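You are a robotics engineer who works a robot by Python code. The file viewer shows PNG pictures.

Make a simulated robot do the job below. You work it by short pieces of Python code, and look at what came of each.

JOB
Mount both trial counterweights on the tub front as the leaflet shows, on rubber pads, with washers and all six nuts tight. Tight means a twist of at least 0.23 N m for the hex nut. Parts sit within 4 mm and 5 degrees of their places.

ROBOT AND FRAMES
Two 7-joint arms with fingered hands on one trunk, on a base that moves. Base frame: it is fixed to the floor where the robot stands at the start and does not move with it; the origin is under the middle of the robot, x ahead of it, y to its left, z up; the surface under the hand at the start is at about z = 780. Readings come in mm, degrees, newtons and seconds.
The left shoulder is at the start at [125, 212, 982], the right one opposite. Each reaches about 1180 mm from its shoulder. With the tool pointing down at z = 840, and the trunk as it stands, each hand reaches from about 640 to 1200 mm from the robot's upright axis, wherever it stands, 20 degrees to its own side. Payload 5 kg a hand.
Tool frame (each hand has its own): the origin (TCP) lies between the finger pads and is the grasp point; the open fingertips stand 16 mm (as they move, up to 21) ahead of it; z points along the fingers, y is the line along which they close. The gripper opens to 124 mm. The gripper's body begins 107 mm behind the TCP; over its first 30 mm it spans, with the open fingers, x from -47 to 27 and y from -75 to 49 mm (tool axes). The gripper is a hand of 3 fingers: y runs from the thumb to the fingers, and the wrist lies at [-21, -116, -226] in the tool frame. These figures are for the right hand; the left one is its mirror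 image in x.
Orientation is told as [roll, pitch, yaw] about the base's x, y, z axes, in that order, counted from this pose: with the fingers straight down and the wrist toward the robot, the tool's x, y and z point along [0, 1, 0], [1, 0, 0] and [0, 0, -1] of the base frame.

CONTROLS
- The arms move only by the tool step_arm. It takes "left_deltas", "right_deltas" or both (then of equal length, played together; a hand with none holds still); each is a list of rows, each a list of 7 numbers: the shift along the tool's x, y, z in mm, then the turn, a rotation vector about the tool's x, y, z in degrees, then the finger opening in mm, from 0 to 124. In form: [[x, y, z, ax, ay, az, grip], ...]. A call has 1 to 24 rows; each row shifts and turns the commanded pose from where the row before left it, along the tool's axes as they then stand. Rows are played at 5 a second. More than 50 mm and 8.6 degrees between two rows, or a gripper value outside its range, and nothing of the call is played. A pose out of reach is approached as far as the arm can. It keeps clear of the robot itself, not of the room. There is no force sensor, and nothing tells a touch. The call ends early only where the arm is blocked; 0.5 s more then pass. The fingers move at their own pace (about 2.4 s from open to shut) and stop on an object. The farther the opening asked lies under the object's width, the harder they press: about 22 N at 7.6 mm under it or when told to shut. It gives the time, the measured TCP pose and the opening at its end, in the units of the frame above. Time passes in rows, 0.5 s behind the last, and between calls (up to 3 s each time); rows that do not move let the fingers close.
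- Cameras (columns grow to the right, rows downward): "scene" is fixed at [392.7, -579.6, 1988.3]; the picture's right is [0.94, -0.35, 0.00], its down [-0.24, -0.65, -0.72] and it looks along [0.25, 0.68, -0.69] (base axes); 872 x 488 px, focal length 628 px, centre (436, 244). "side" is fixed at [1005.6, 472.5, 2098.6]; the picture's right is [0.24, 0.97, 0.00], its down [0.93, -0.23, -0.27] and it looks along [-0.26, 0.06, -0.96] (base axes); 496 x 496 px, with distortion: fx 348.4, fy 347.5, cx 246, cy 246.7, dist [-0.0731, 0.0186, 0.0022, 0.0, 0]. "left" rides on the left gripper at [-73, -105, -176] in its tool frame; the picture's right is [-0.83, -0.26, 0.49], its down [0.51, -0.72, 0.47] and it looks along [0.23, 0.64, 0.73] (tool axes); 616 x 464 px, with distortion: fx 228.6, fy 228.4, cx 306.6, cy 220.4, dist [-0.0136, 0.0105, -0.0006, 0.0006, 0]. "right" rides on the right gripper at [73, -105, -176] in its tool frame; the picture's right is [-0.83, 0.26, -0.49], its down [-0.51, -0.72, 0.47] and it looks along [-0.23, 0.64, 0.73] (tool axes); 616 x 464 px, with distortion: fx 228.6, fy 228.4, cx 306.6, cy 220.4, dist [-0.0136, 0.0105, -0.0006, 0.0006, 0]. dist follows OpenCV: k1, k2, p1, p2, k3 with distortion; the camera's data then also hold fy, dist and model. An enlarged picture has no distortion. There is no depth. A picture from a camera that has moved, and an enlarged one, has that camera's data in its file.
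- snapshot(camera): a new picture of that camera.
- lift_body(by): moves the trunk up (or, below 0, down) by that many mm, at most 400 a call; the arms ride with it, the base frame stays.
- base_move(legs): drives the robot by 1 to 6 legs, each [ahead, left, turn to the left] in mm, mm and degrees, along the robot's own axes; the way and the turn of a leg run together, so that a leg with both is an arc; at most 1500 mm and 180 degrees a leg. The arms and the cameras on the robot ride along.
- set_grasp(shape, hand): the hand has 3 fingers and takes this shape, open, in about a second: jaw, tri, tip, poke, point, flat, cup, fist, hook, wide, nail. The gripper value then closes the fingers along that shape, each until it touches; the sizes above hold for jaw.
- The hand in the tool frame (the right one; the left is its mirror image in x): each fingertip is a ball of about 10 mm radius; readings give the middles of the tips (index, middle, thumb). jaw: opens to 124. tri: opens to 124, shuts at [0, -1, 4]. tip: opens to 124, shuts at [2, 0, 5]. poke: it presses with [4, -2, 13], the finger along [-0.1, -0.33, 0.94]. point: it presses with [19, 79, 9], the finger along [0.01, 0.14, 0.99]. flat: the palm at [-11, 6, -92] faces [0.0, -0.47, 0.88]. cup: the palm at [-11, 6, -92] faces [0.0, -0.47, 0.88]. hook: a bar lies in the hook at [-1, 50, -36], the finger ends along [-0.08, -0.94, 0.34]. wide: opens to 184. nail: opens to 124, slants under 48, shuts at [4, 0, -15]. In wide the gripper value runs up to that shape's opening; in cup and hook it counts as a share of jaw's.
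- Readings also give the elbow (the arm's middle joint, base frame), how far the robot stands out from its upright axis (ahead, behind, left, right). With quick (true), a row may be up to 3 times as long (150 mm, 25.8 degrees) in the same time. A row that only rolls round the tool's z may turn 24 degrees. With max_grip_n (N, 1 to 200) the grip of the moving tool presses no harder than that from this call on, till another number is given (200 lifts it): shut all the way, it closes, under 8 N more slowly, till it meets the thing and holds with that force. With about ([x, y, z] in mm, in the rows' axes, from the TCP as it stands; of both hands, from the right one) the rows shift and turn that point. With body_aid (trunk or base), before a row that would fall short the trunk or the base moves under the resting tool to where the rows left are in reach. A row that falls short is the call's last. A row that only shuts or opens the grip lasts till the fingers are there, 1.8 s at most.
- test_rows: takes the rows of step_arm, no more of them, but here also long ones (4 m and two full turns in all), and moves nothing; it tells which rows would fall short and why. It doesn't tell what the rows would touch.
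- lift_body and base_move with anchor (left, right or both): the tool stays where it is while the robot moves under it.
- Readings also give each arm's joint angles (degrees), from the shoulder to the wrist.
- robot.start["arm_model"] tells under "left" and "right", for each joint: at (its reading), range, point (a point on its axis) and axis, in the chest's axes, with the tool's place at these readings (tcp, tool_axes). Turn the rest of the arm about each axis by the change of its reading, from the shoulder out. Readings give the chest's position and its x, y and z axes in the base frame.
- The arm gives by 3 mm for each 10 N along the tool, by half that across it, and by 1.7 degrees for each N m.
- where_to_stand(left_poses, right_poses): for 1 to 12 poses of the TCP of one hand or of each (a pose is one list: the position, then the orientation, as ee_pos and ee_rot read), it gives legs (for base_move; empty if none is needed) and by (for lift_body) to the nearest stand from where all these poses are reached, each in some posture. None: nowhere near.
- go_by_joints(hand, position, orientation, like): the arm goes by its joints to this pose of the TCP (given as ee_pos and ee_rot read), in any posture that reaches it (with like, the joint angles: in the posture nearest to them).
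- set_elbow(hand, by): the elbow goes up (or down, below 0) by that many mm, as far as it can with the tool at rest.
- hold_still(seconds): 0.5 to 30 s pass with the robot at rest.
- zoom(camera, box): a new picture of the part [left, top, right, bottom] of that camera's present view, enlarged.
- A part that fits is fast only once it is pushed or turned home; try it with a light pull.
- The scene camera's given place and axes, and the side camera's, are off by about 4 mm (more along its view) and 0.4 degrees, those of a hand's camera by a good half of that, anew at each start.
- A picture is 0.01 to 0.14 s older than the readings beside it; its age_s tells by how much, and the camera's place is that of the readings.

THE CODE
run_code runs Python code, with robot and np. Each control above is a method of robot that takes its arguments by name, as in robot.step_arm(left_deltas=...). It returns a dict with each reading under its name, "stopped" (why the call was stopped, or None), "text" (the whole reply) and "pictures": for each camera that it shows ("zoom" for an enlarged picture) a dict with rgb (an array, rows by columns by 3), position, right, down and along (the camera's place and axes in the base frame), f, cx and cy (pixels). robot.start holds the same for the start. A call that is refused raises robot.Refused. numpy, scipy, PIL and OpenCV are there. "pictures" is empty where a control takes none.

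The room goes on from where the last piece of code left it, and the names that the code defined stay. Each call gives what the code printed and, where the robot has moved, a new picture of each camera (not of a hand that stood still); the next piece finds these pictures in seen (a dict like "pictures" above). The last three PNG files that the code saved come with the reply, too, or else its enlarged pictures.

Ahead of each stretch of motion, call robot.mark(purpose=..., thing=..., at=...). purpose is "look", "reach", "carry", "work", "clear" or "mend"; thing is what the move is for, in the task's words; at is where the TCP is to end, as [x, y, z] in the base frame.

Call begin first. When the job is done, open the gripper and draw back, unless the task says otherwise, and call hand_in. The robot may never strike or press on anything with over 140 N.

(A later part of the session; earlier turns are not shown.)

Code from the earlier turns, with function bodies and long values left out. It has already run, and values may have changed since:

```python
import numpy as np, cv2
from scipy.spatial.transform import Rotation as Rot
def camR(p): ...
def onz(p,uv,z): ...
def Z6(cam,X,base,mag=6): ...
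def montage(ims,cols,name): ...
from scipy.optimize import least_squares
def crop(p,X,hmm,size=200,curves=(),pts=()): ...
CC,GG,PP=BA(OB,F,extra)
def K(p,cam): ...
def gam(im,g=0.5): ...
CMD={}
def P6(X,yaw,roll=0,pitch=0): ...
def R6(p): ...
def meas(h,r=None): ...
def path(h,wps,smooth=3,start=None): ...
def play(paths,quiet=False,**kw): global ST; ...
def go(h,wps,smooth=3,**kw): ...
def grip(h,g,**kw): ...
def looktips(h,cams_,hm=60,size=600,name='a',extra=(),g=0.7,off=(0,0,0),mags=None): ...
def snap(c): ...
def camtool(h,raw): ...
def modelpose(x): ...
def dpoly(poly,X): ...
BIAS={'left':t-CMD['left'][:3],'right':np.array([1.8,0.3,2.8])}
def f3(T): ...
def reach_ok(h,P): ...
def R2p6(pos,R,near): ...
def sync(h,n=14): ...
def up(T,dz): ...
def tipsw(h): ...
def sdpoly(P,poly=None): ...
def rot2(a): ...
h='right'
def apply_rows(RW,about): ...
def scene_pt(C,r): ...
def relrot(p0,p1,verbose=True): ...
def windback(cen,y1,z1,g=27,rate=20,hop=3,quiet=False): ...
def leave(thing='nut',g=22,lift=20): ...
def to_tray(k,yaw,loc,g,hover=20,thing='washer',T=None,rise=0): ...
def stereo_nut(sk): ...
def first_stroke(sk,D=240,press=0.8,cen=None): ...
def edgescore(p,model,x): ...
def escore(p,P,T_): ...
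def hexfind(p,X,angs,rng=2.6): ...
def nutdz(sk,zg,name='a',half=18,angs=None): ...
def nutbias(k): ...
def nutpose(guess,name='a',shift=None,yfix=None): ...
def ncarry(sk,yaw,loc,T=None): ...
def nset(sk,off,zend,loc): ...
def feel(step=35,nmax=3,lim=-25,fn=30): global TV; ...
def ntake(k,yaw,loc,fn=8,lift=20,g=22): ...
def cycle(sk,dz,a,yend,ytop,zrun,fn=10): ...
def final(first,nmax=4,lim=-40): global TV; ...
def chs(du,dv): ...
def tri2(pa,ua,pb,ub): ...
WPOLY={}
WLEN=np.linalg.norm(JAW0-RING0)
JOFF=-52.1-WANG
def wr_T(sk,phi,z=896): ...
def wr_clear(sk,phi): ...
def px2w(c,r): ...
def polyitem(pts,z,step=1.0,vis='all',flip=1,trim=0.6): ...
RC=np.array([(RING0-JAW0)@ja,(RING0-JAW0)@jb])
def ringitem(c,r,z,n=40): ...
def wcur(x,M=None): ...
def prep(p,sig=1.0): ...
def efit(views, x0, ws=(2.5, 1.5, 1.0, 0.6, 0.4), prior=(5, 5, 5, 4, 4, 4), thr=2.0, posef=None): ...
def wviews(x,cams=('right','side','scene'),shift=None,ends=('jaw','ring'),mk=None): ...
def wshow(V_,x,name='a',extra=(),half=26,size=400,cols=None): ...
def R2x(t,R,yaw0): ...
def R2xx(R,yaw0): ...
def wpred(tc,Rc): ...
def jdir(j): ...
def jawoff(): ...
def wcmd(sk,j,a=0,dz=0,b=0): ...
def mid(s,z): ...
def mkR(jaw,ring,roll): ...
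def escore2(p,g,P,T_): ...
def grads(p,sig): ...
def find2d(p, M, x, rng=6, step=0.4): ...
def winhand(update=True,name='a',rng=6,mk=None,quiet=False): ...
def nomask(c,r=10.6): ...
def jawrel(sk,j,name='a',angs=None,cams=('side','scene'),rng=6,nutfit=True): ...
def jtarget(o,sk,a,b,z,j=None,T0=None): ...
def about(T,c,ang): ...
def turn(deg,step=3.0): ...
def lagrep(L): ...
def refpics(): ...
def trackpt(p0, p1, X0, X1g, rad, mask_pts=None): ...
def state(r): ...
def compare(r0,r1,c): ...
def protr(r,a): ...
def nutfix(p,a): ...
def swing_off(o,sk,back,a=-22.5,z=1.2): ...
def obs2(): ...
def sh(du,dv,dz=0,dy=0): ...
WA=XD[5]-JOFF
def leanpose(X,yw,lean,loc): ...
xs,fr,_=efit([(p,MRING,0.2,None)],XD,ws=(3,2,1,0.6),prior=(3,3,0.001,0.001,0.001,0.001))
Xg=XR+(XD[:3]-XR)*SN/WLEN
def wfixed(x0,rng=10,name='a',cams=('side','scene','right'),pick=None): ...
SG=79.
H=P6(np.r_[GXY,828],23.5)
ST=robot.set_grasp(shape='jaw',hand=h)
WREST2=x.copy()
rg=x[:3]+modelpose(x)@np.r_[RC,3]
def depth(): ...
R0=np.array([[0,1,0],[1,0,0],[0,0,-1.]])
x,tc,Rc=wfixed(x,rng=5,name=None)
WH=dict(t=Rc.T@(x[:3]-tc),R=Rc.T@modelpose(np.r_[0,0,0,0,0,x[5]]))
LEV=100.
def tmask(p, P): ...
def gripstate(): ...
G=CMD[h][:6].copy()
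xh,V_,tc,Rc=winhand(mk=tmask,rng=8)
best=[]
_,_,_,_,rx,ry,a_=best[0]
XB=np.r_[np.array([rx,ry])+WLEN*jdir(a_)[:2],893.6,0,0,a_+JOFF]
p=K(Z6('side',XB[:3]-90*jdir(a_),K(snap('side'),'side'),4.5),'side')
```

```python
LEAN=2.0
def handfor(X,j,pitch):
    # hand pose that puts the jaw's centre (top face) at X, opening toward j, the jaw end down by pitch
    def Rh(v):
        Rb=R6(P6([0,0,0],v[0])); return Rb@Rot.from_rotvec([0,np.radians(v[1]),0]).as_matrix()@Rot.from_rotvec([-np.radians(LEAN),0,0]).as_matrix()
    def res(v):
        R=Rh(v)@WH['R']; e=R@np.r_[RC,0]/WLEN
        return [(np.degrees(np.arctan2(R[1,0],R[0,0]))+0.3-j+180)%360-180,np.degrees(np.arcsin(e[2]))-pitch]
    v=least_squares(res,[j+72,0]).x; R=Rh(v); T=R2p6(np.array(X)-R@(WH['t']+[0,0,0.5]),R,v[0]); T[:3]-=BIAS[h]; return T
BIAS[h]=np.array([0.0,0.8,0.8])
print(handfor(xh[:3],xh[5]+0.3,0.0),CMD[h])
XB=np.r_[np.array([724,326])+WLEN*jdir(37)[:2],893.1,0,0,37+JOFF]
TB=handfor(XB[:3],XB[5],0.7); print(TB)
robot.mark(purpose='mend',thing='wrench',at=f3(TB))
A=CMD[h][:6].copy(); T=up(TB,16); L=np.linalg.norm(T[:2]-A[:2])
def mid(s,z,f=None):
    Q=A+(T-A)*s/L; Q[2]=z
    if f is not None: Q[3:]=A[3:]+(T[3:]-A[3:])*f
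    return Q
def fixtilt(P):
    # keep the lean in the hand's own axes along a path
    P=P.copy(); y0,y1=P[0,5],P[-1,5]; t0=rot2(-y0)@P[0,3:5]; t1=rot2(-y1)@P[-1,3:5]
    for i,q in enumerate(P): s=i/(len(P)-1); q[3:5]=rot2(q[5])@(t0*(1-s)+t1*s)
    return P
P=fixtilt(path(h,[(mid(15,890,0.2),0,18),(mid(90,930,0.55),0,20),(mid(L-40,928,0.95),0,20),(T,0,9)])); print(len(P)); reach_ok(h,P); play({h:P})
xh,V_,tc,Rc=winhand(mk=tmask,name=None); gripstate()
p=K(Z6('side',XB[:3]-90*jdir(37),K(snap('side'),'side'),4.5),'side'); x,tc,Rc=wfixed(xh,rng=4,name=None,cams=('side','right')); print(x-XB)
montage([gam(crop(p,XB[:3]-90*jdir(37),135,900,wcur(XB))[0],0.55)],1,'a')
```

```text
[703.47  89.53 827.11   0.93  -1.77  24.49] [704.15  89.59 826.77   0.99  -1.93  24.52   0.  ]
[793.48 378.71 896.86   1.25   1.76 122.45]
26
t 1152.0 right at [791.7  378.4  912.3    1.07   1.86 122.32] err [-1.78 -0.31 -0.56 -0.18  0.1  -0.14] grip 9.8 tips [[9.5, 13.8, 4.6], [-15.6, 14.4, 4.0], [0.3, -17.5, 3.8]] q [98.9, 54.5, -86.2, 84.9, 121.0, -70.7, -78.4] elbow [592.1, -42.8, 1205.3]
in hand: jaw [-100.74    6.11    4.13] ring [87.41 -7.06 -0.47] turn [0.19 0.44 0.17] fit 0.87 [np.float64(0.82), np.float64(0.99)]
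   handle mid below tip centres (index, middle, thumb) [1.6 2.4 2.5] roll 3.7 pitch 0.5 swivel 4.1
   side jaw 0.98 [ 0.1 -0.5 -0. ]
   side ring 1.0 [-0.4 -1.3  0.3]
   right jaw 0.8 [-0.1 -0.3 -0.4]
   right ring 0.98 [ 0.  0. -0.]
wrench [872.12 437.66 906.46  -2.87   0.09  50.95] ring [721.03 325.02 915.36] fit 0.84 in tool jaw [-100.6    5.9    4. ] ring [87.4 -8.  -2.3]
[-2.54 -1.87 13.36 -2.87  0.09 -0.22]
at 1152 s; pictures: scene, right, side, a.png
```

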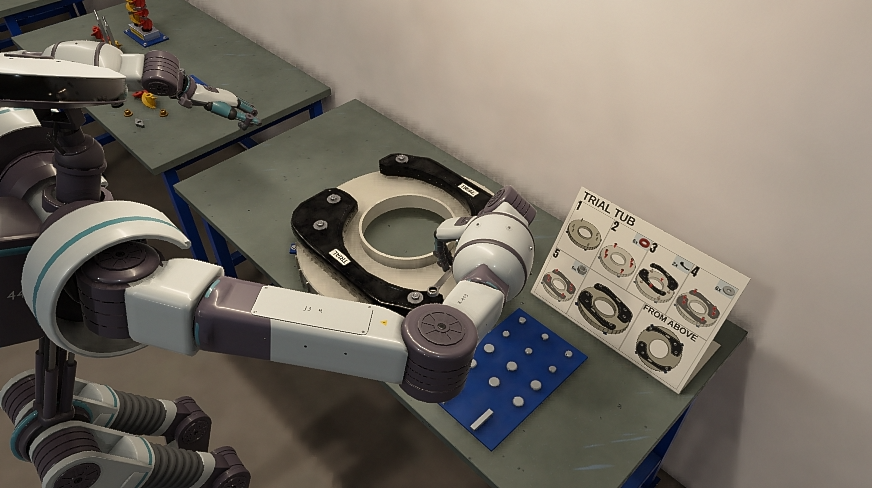

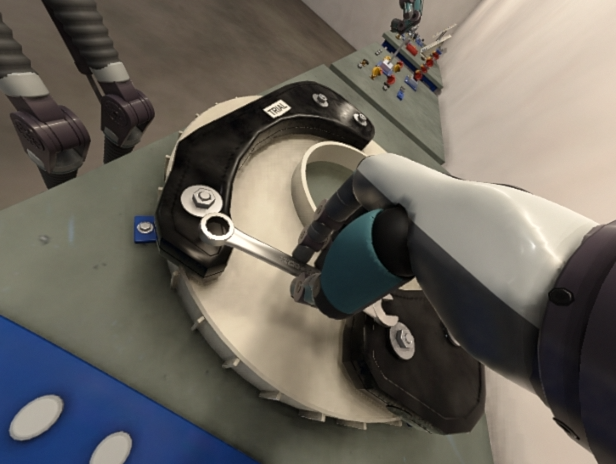

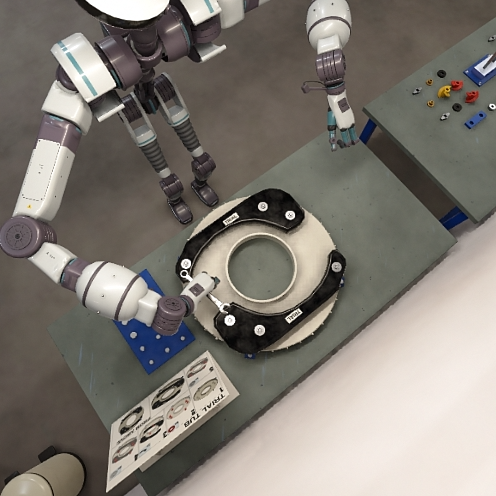

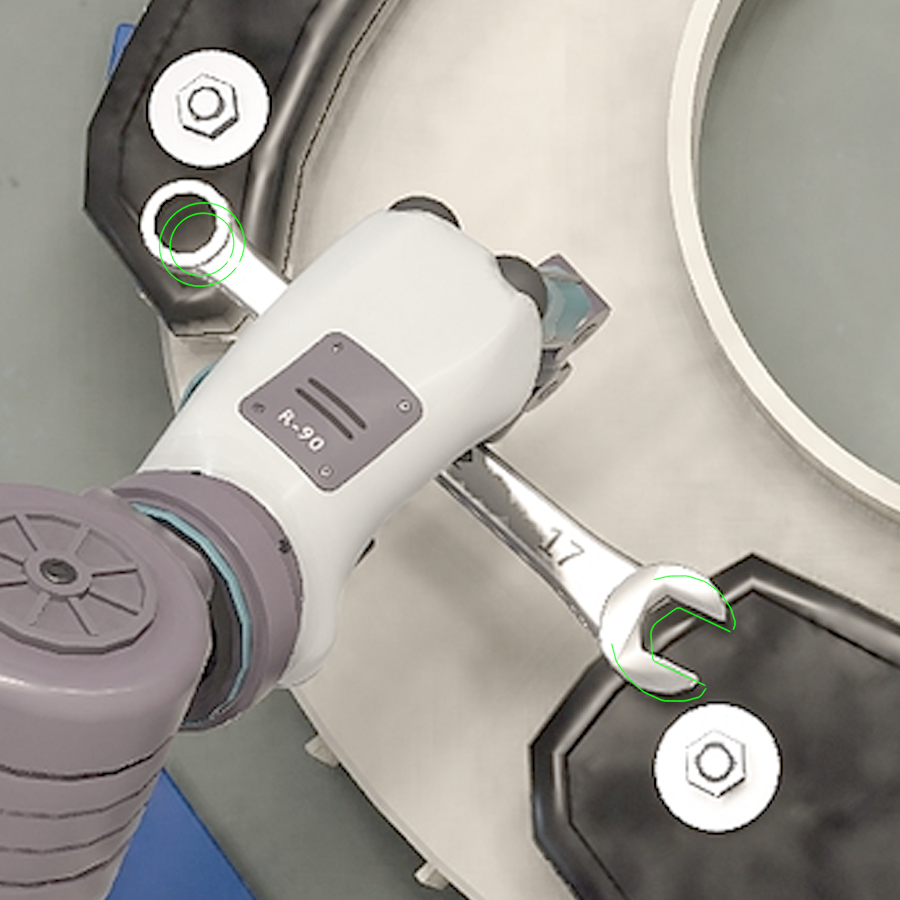

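```python
T=CMD[h][:6].copy(); T[:3]+=[2.5,1.9,-16.0]
go(h,[(up(T,4),0,4),(T,0,2)],smooth=1)
xh,V_,tc,Rc=winhand(mk=tmask,name=None); gripstate(); print(xh, xh[:3]+modelpose(xh)@np.r_[RC,3])
```

```text
t 1153.6 right at [793.7  379.7  906.1    1.45   1.64 122.61] err [-2.28 -0.91  9.24  0.2  -0.12  0.16] grip 6.5 tips [[9.3, -2.8, -0.4], [-17.0, 10.2, 1.7], [-4.1, 6.1, -5.2]] q [98.0, 53.9, -85.8, 84.0, 120.9, -70.5, -79.3] elbow [587.2, -38.6, 1202.1]
in hand: jaw [-94.73   3.98  -7.99] ring [ 93.06 -10.86   2.49] turn [ 1.09 -4.67 -0.49] fit 0.24 [np.float64(0.62), np.float64(0.31)]
   handle mid below tip centres (index, middle, thumb) [ 6.6  4.7 11.5] roll 3.7 pitch 0.5 swivel 4.1
[870.94 433.47 914.    -0.09  -4.71  50.92] [720.04 320.6  904.74]
at 1154 s; pictures: scene, right, side, 3754_zoom.png, 3755_zoom.png
```

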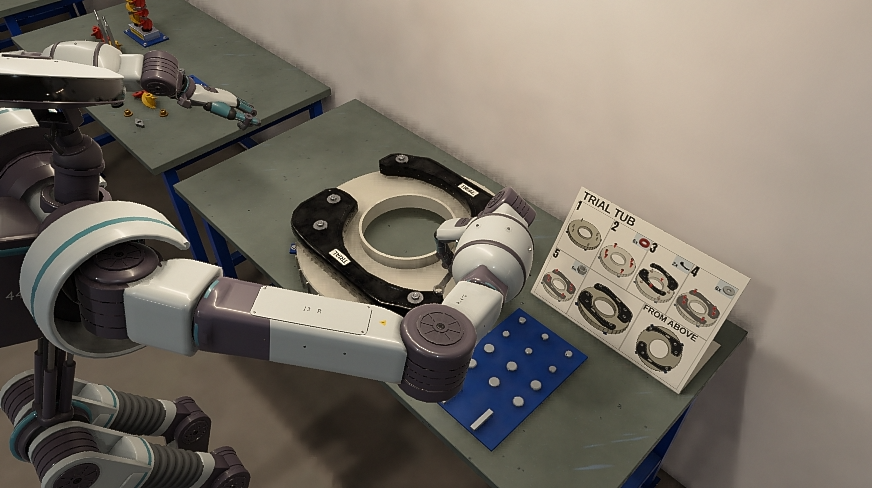

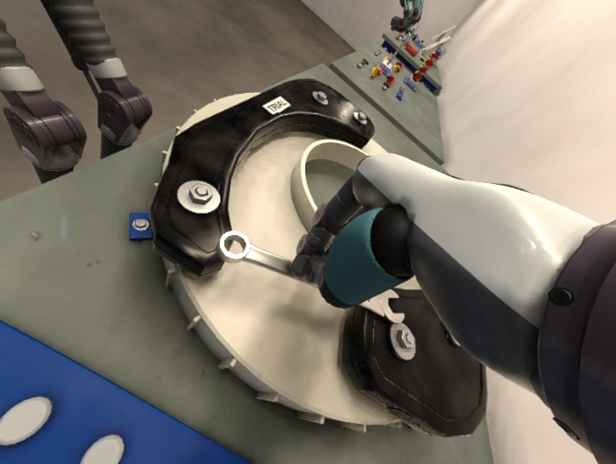

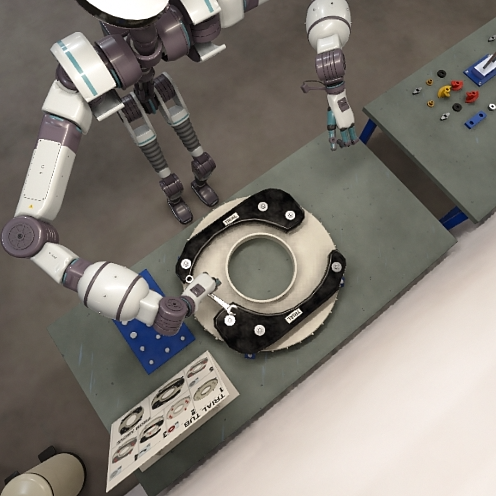

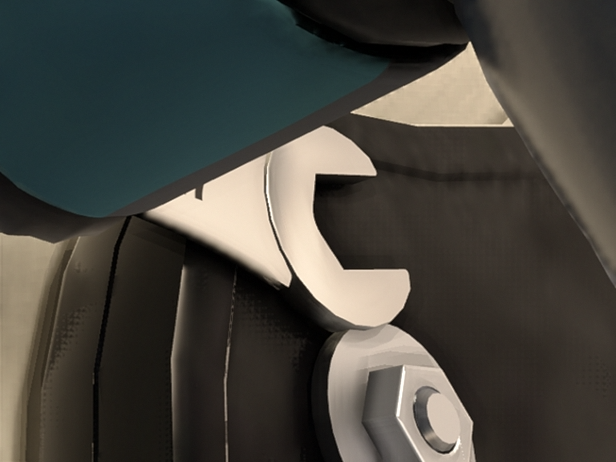

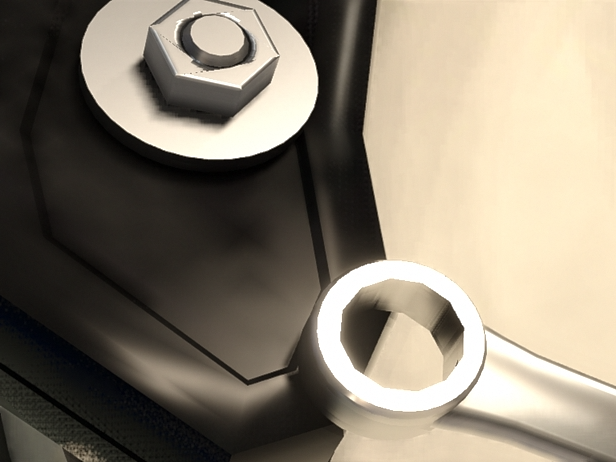

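```python
bs={c:K(snap(c),c) for c in('scene','side','right')}
Xring=np.array(onz(bs['right'],np.array([233.5,244.]),897)).reshape(-1); Xj=np.array(onz(bs['right'],np.array([391,308.]),893)).reshape(-1); print(Xring,Xj,np.linalg.norm(Xring-Xj))
ax=np.degrees(np.arctan2(*(Xj-Xring)[1::-1])); x0=np.r_[Xring[:2]+WLEN*jdir(ax)[:2],893.5,0,0,ax+JOFF]
x,tc,Rc=wfixed(x0,rng=6,cams=('side','right')); XD=x.copy(); XR=x[:3]+modelpose(x)@np.r_[RC,3]
print('ring centre inside outline by',-dpoly(WPOLY['near'],XR),'jaw centre',-dpoly(WPOLY['far'],x))
print('tips',tipsw(h).round(1))
looktips(h,['right','side'],hm=70,size=700,name='b',g=0.6)
```

```text
[739.3  334.49 897.  ] [882.85 452.55 893.  ] 185.90654610584056
   side jaw 0.97 [-2.3  5.2  0.2]
   side ring 1.0 [-0.5  2.  -0.1]
   right jaw 0.9 [-2.2  2.4  1.5]
   right ring 1.0 [0.8 1.5 0.5]
wrench [883.51 458.55 893.57  -0.18  -0.51  54.47] ring [739.61 336.55 895.66] fit 0.72 in tool jaw [-119.    17.7   12.7] ring [67.9 -8.2 11.4]
ring centre inside outline by 2.0098396940198993 jaw centre 28.114001593152416
tips [[787.4 372.3 906.5]
 [802.5 397.5 904.6]
 [794.  386.9 911.5]]
at 1154 s; pictures: a.png, b.png
```

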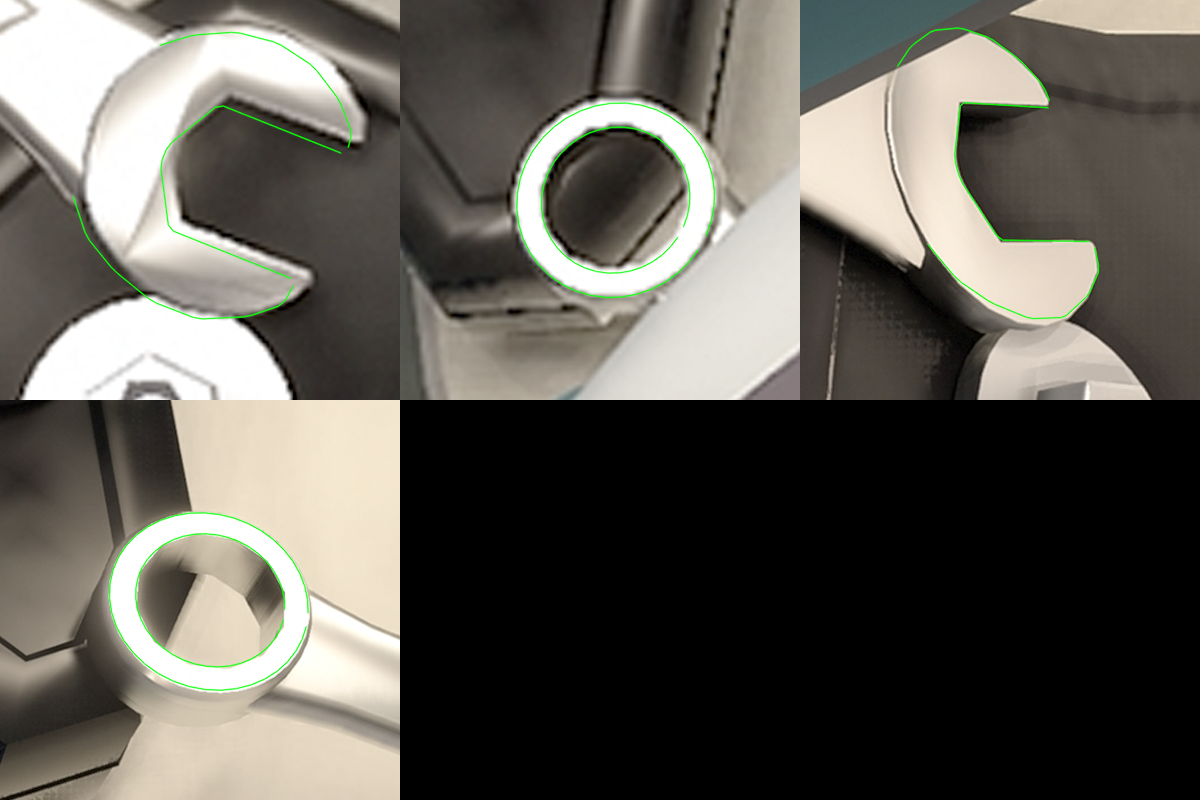

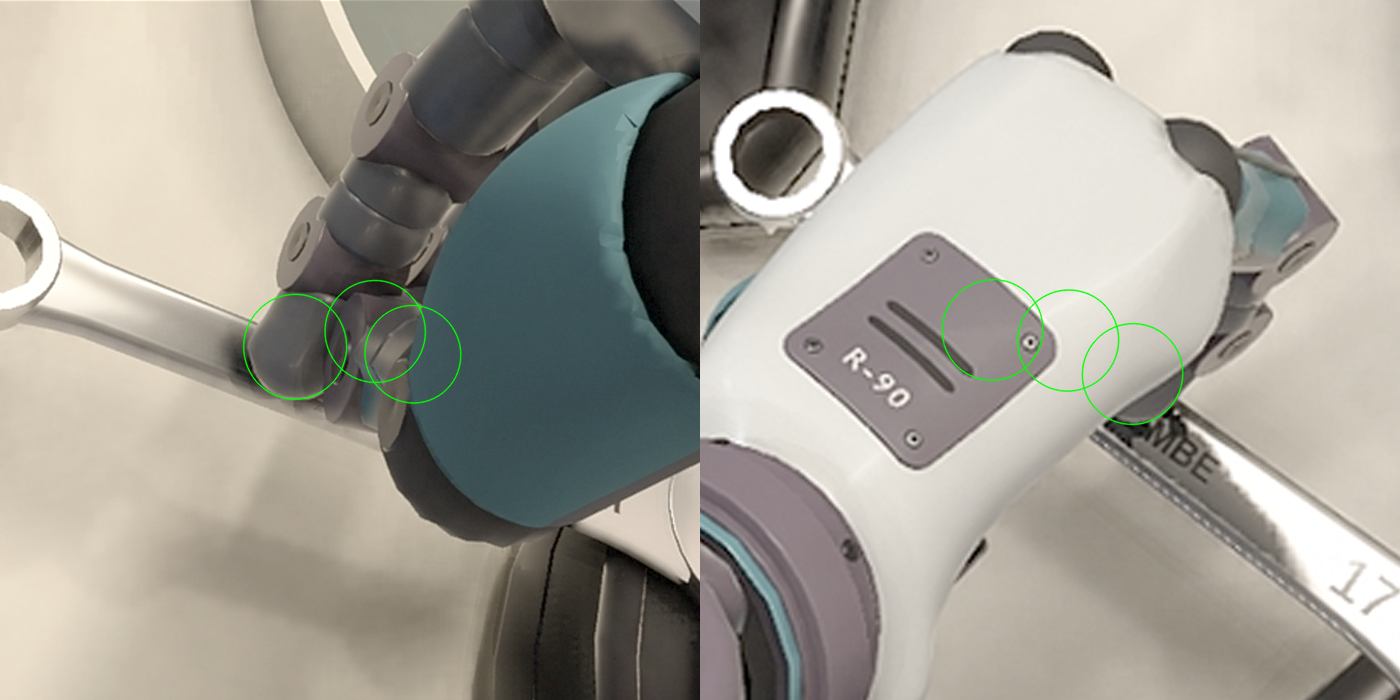

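```python
robot.mark(purpose='mend',thing='wrench',at=[float(v) for v in XR+(XD[:3]-XR)*86/WLEN])
T=CMD[h][:6].copy(); T[2]=916
go(h,[(up(T,-6),0,4),(T,0,4)],smooth=1)
x,tc,Rc=wfixed(XD,rng=5,cams=('side',),name=None); xs=x.copy()
WA=xs[5]-JOFF; rg=xs[:3]+modelpose(xs)@np.r_[RC,3]; SG=86.; LEV=WLEN-SG
Xg=rg+(xs[:3]-rg)*SG/WLEN; Xg[2]=893.3
BIAS[h]=np.array([-1.0,0.3,0.5])
G=leanpose(Xg,WA+90,LEAN,[0,-1.2,-0.5]); G[:3]-=BIAS[h]; print(G)
A=CMD[h][:6].copy(); H=G.copy(); H[2]=914
go(h,[((A+H)/2,28,3),(H,28,3)],smooth=1,max_grip_n=200)
x,tc,Rc=wfixed(xs,rng=5,cams=('side','right')); print('handle in tool',Rc.T@(x[:3]+modelpose(x)@np.r_[RC*LEV/WLEN,0]-tc))
```

```text
t 1155.2 right at [796.4  380.3  917.3    1.23   1.61 122.31] err [ 0.42 -0.31  1.3  -0.02 -0.15 -0.14] grip 0.2 tips [[9.9, -1.8, 2.2], [-14.8, 5.0, 2.8], [-2.4, 4.0, -0.8]] q [98.6, 54.1, -85.2, 84.4, 120.6, -71.4, -78.2] elbow [592.3, -35.7, 1201.5]
   side jaw 0.97 [-1.2  1.4  0.1]
   side ring 1.0 [ 1.2 -3.3  0.1]
Traceback (most recent call last):
  File "code354", line 4, in <module>
    x,tc,Rc=wfixed(XD,rng=5,cams=('side',),name=None); xs=x.copy()
            ~~~~~~^^^^^^^^^^^^^^^^^^^^^^^^^^^^^^^^^^^
  File "code343", line 10, in wfixed
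    x,fr,info=efit(keep,x1,ws=(1.5,1,0.7,0.5),prior=(2,2,2,2,2,2)); tc,Rc=camtool(h,raw); rg=x[:3]+modelpose(x)@np.r_[RC,3]
                                                                          ~~~~~~~^^^^^^^
  File "code24", line 14, in camtool
    t,Rm=mount(h); R=camR(raw).T@Rm
                     ~~~~^^^^^
TypeError: 'NoneType' object is not subscriptable
at 1155 s; pictures: scene, right, side, 3772_zoom.png, 3773_zoom.png
```

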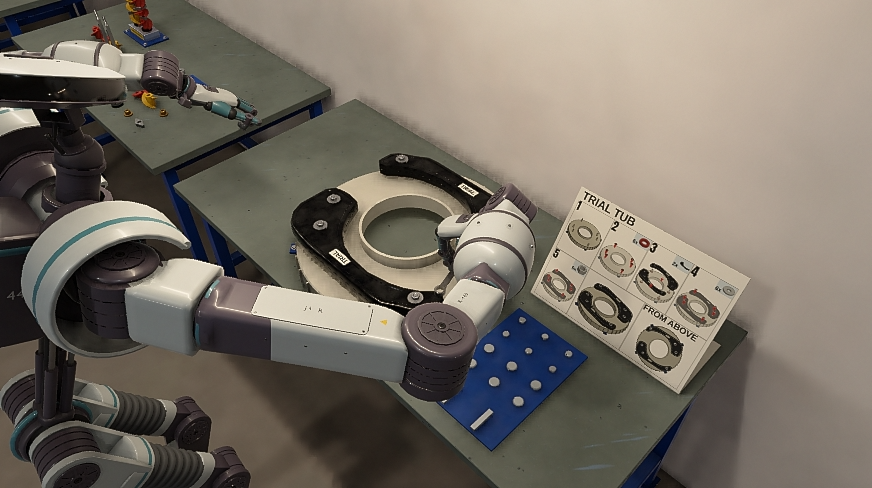

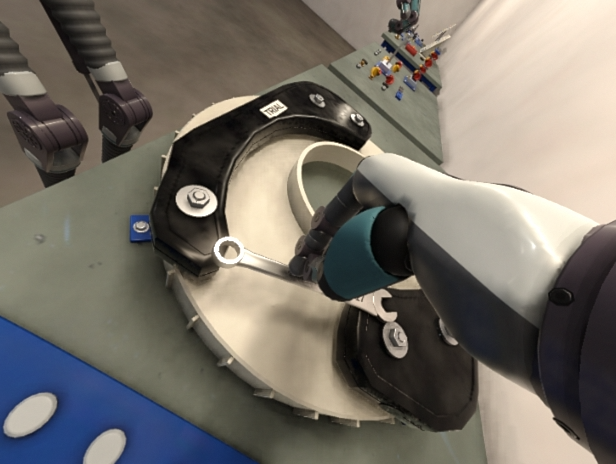

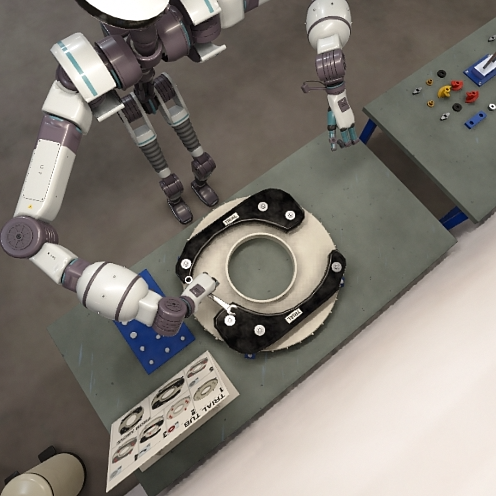

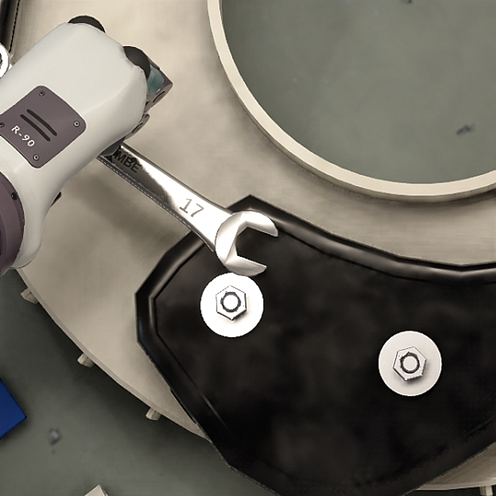

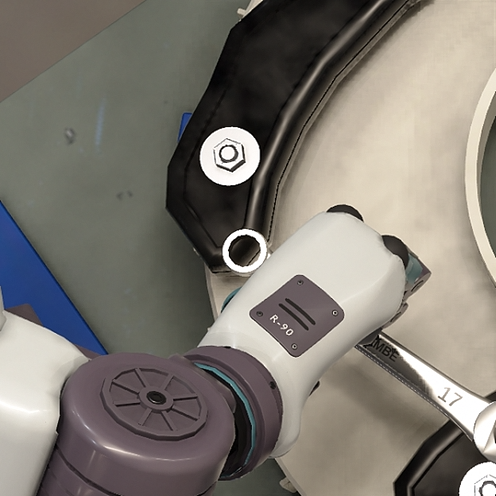

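```python
x,tc,Rc=wfixed(XD,rng=5,cams=('side','right'),name=None)
V_,_=wviews(x,cams=('side',)); xs,fr,_=efit(V_,x,ws=(2,1.5,1,0.7),prior=(3,3,0.3,0.3,0.3,3)); print(xs,fr)
WA=xs[5]-JOFF; rg=xs[:3]+modelpose(xs)@np.r_[RC,3]; SG=86.; LEV=WLEN-SG
Xg=rg+(xs[:3]-rg)*SG/WLEN; Xg[2]=893.8
BIAS[h]=np.array([-0.6,0.3,0.5])
G=leanpose(Xg,WA+90,LEAN,[0,-1.2,-0.5]); G[:3]-=BIAS[h]; print(G)
A=CMD[h][:6].copy(); H=G.copy(); H[2]=914
go(h,[((A+H)/2,28,3),(H,28,3)],smooth=1,max_grip_n=200)
x,tc,Rc=wfixed(xs,rng=5,cams=('side','right')); print('handle in tool',Rc.T@(x[:3]+modelpose(x)@np.r_[RC*LEV/WLEN,0]-tc))
```

```text
side jaw 0.97 [-1.2  1.4  0.1]
   side ring 1.0 [ 1.2 -3.3  0.1]
   right jaw 0.92 [-0.9  0.4 -0. ]
   right ring 0.99 [ 2.3 -1.7 -1.4]
wrench [882.59 459.84 892.49  -0.91  -0.18  56.14] ring [742.31 333.75 897.06] fit 0.78 in tool jaw [-116.5   19.2   21.5] ring [ 69.6 -12.   18.4]
[881.96 459.84 892.63  -1.01   0.01  56.16] 0.9090909090909091
[805.45 391.82 892.84   1.49   1.34 131.98]
t 1156.8 right at [804.9 392.1 913.7   1.7   1.4 132. ] err [-0.55  0.28 -0.3   0.22  0.06  0.02] grip 28.0 tips [[8.6, 22.6, 5.2], [-16.0, 24.6, 5.7], [0.5, -24.0, 3.4]] q [99.2, 50.0, -85.5, 79.0, 121.8, -77.5, -87.4] elbow [606.5, -8.5, 1200.5]
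   side jaw 0.96 [-0.1  0.5  0. ]
   side ring 1.0 [-0.4 -0.2  0.1]
   right jaw 0.86 [-0.9  0.6  0.4]
   right ring 0.99 [0.  0.7 0.3]
wrench [882.28 460.12 893.47  -1.46  -0.31  56.16] ring [742.03 334.05 898.92] fit 0.76 in tool jaw [-103.6   -3.8   19.8] ring [85.  -3.4 14.8]
handle in tool [-0.95 -3.67 18.68]
at 1157 s; pictures: scene, right, side, a.png
```

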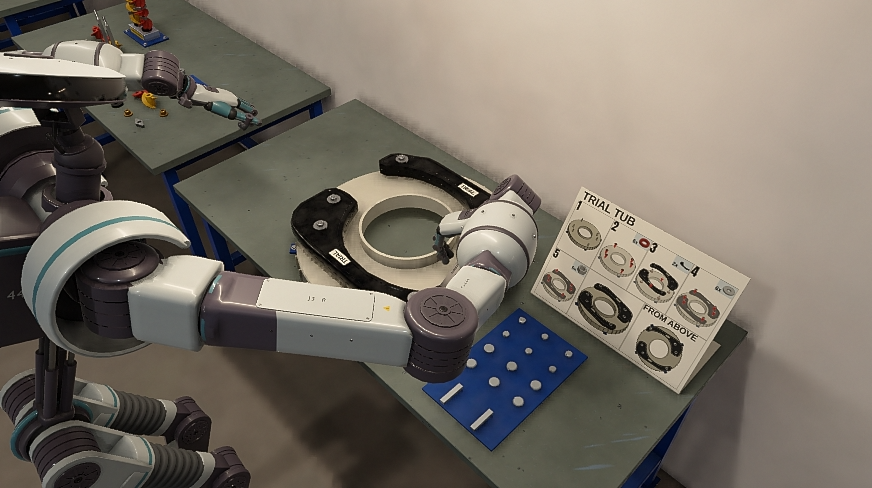

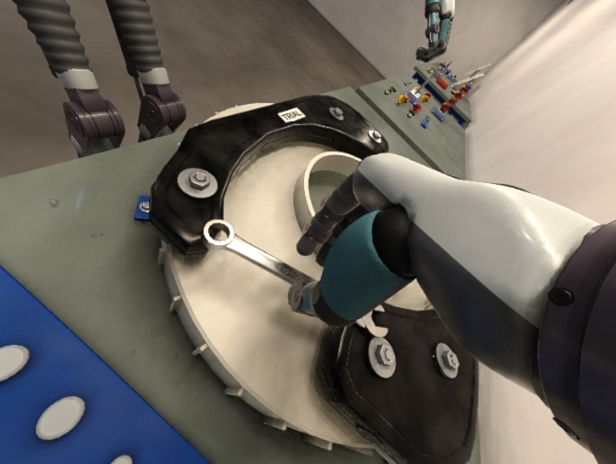

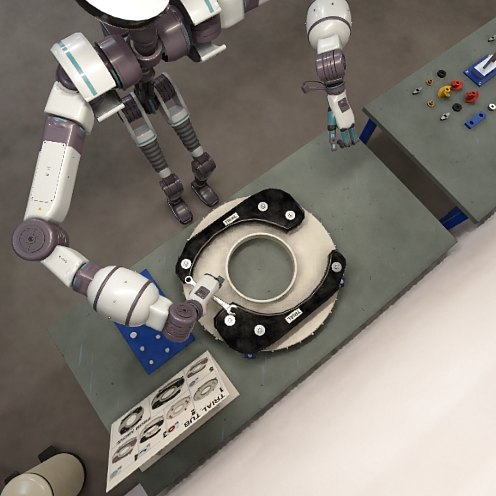

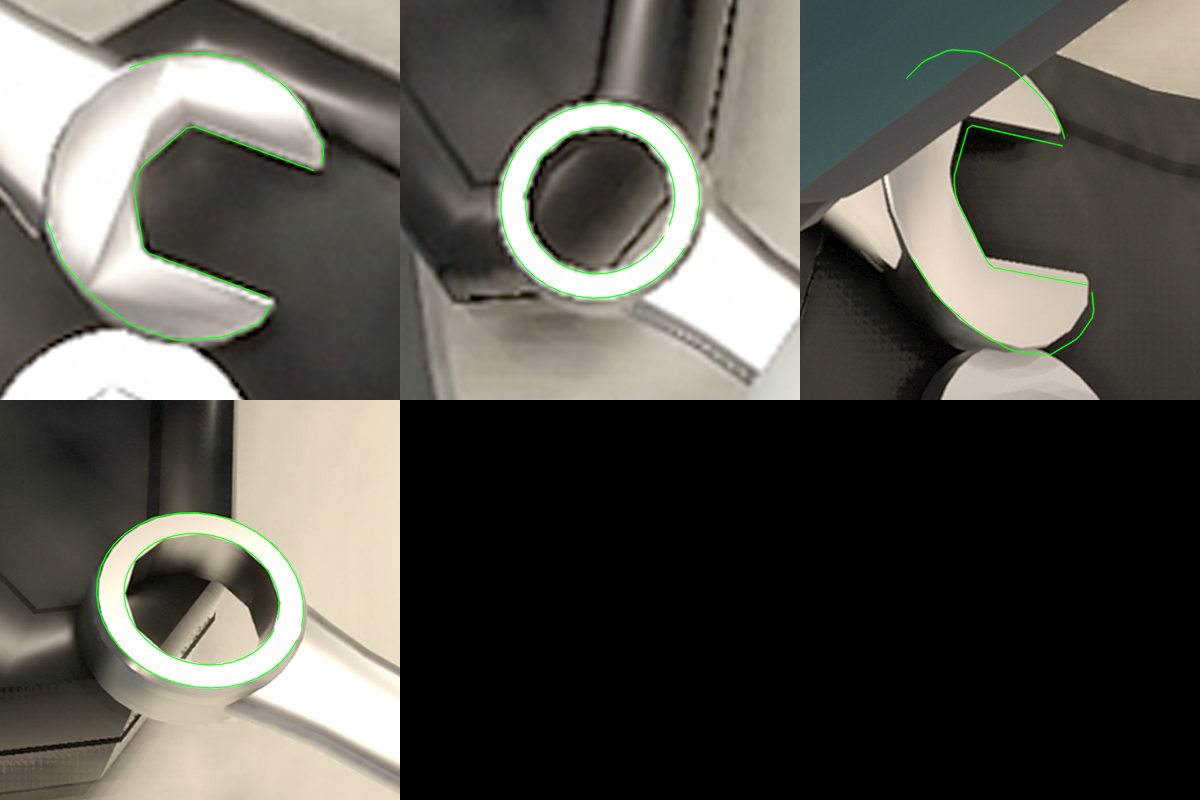

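```python
T=CMD[h][:6].copy(); T[:3]+=R6(T)@[0,-1.8,0]; T[2]-=20.5
go(h,[(up(T,6),28,7),(T,28,3)],smooth=1)
raw=snap(h); tc,Rc=camtool(h,raw); WH=dict(t=Rc.T@(xs[:3]-tc),R=Rc.T@modelpose(np.r_[0,0,0,-0.45,0.5,xs[5]]))
xh,V_,tc,Rc=winhand(mk=tmask); gripstate(); print(xh-xs,tc)
```

```text
t 1158.2 right at [805.4  390.6  893.2    1.56   1.4  131.9 ] err [-1.25  0.11 -0.24  0.08  0.06 -0.08] grip 28.0 tips [[8.6, 22.6, 5.2], [-16.0, 24.6, 5.7], [0.5, -24.0, 3.4]] q [97.5, 49.6, -85.4, 78.1, 121.2, -76.7, -88.5] elbow [603.9, -3.5, 1193.4]
in hand: jaw [-104.41   -0.56   -0.  ] ring [84.22 -0.12 -3.52] turn [ 0.41 -0.48  0.2 ] fit 0.89 [np.float64(0.89), np.float64(0.96)]
   handle mid below tip centres (index, middle, thumb) [-2.5 -2.9 -0.7] roll 2.5 pitch 0.2 swivel -0.1
[ 1.01 -0.48  0.13  0.57 -0.13 -0.22] [804.82 390.12 892.84]
at 1158 s; pictures: scene, right, side, a.png
```

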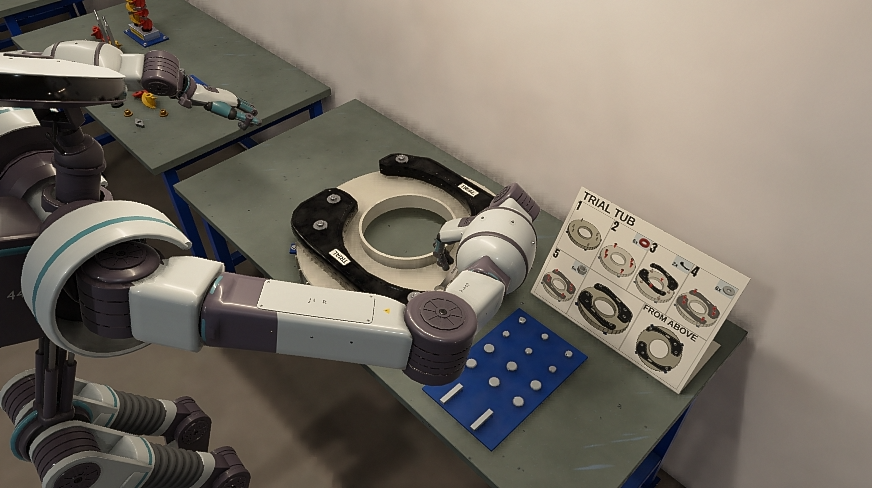

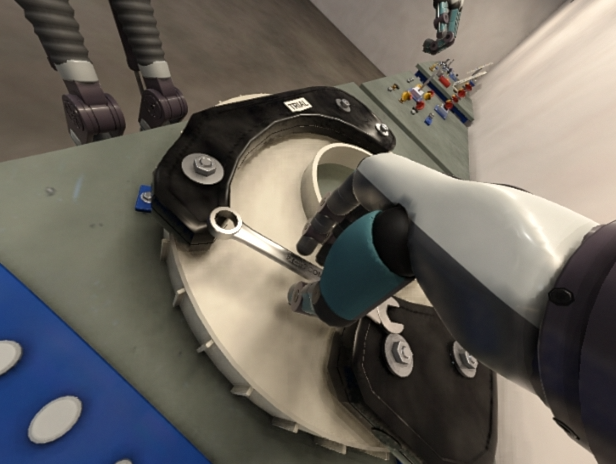

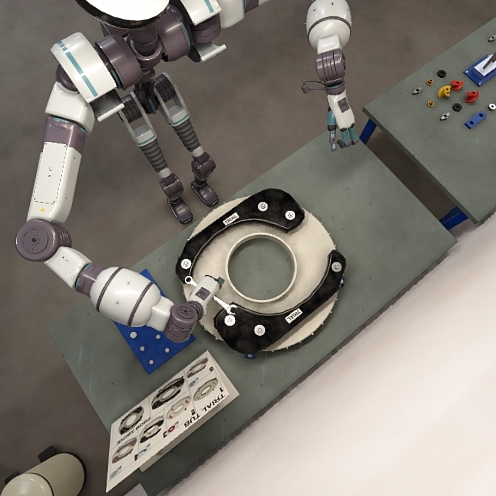

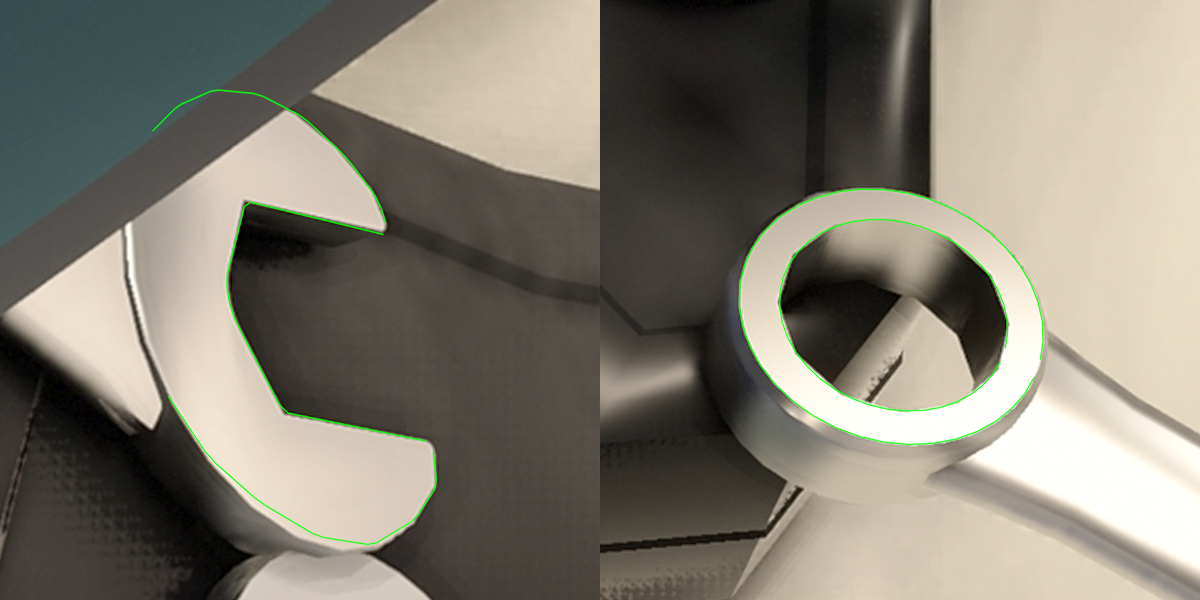

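```python
GW=9.0
grip(h,GW); xh,V_,tc,Rc=winhand(mk=tmask,name=None); gripstate()
G=CMD[h][:6].copy(); go(h,[(up(G,8),GW,3)],smooth=1)
xh,V_,tc,Rc=winhand(mk=tmask); gripstate()
looktips(h,['right'],hm=40,size=700,name='b',g=0.6)
```

```text
t 1159.5 right at [804.3  390.8  899.1    1.63   1.33 131.8 ] err [-2.35  0.31  5.66  0.15 -0.01 -0.18] grip 12.7 tips [[9.1, 14.4, 4.7], [-16.3, 14.9, 5.3], [0.6, -15.8, 2.5]] q [97.7, 49.7, -85.2, 78.3, 121.3, -76.9, -88.3] elbow [605.6, -4.2, 1194.3]
in hand: jaw [-104.98   -1.29    3.89] ring [83.65 -0.66 -0.07] turn [0.1  0.13 0.06] fit 0.88 [np.float64(0.94), np.float64(0.97)]
   handle mid below tip centres (index, middle, thumb) [1.6 1.1 3.9] roll 2.6 pitch 0.3 swivel -0.1
t 1160.6 right at [805.4  390.7  907.2    1.5    1.47 131.8 ] err [-1.25  0.21  5.76  0.01  0.14 -0.18] grip 10.0 tips [[9.3, 11.2, 3.5], [-14.7, 12.4, 3.4], [-0.2, -10.9, 2.1]] q [98.1, 49.9, -84.9, 78.5, 121.3, -77.5, -87.7] elbow [605.6, -6.4, 1197.9]
in hand: jaw [-104.92   -0.49   12.09] ring [83.72 -0.01  8.9 ] turn [-0.2  -0.23 -0.04] fit 0.90 [np.float64(0.92), np.float64(0.93)]
   handle mid below tip centres (index, middle, thumb) [11.5 11.6 12.9] roll 2.4 pitch 0.1 swivel -0.1
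at 1161 s; pictures: scene, right, side, a.png, b.png
```

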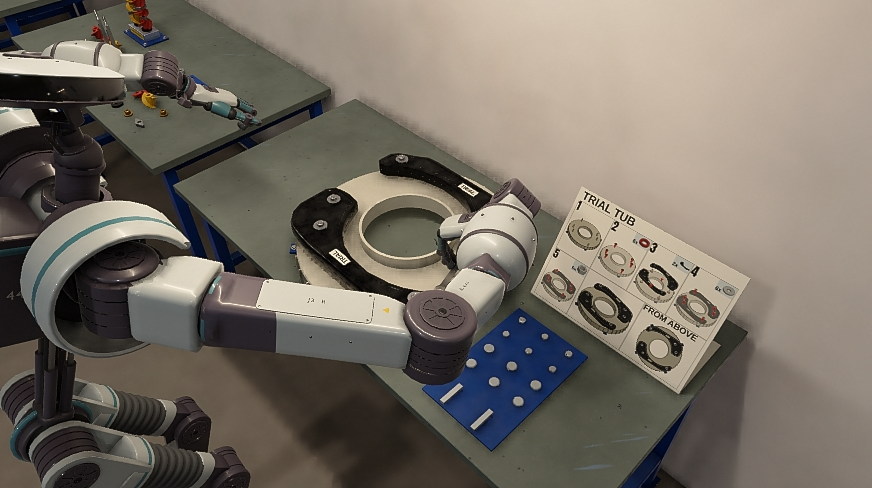

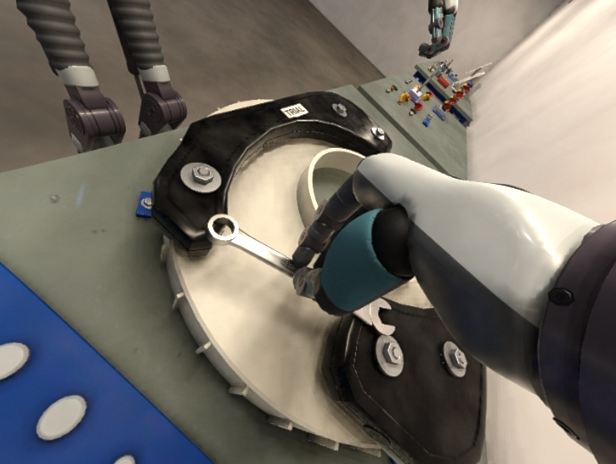

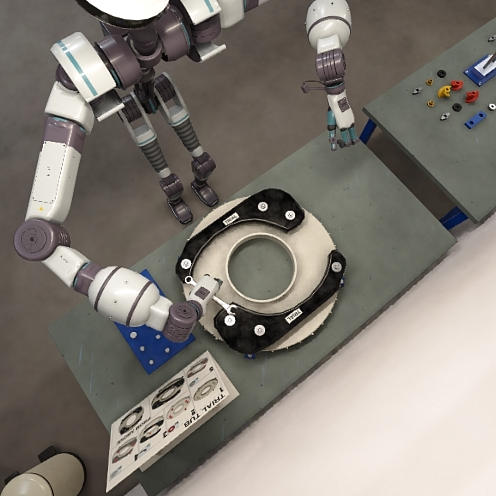

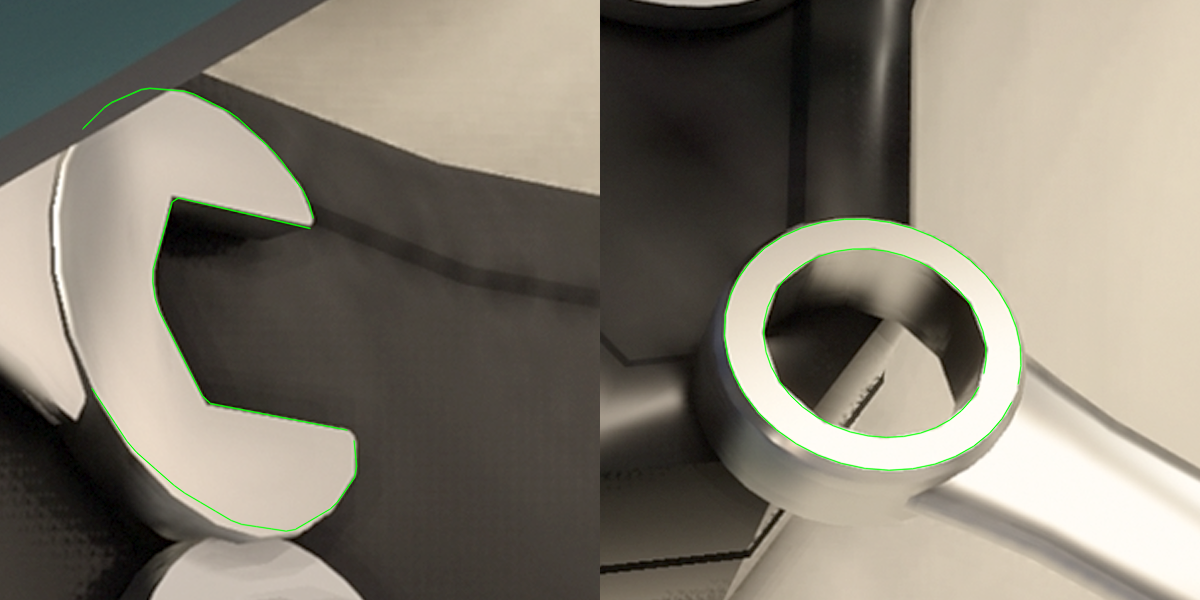

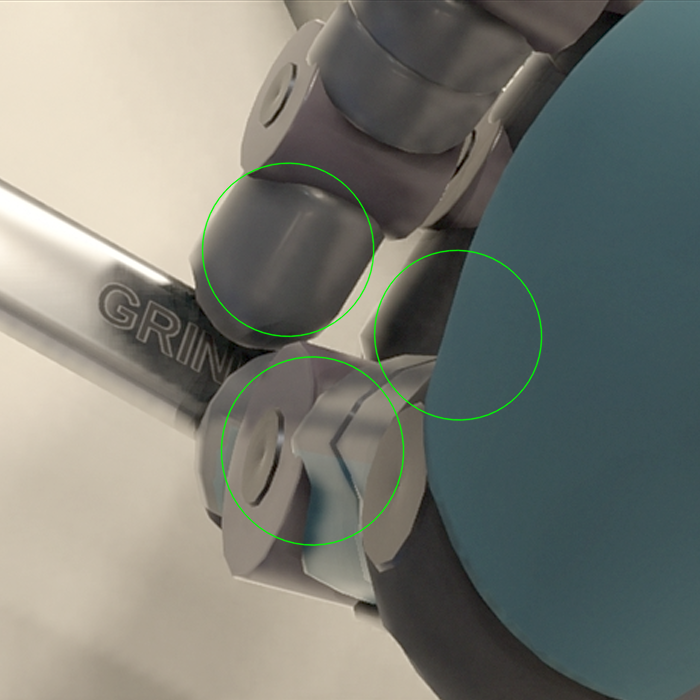

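```python
c_old=CMD[h].copy(); sync(h); print(ST['text'][-1300:])
```

```text
sync right [806.62 390.42 901.48   1.51   1.33 131.97] was [806.65 390.49 901.44   1.49   1.34 131.98] rms 0.33
t: 1160.6
left_ee_pos: [369.5, 961.2, 1012.9]
left_ee_rot: [0.0, 0.0, 22.5]
left_grip_width: 39.6
left_shape: hook
left_fingertips: [[-11.8, 42.5, -20.0], [15.2, 46.2, -11.0], [-62.0, 59.7, -50.7]]
left_joint angles: [118.7, 94.9, -101.6, 132.4, 59.8, -57.6, 45.9]
left_elbow: [-179.9, 1015.9, 1274.2]
right_ee_pos: [805.4, 390.7, 907.2]
right_ee_rot: [0.1, -2.1, 131.8]
right_grip_width: 10.0
right_shape: jaw
right_fingertips: [[9.3, 11.2, 3.5], [-14.7, 12.4, 3.4], [-0.2, -10.9, 2.1]]
right_joint angles: [98.1, 49.9, -84.9, 78.5, 121.3, -77.5, -87.7]
right_elbow: [605.6, -6.4, 1197.9]
right joints allow a turn about the tool's z of: [230.0, -100.0]
trunk travel left (down, up): [-471.0, 93.0]
robot x, y, heading: [36.3, 356.7, 22.8]
stands out: [843.0, 260.0, 773.0, 635.0]
chest position: [74.4, 371.8, 1288.8]
chest axes: [[0.8473, 0.3541, -0.3959], [-0.3857, 0.9226, -0.0002], [0.3653, 0.1529, 0.9183]]
at 1161 s; pictures: scene, side
```

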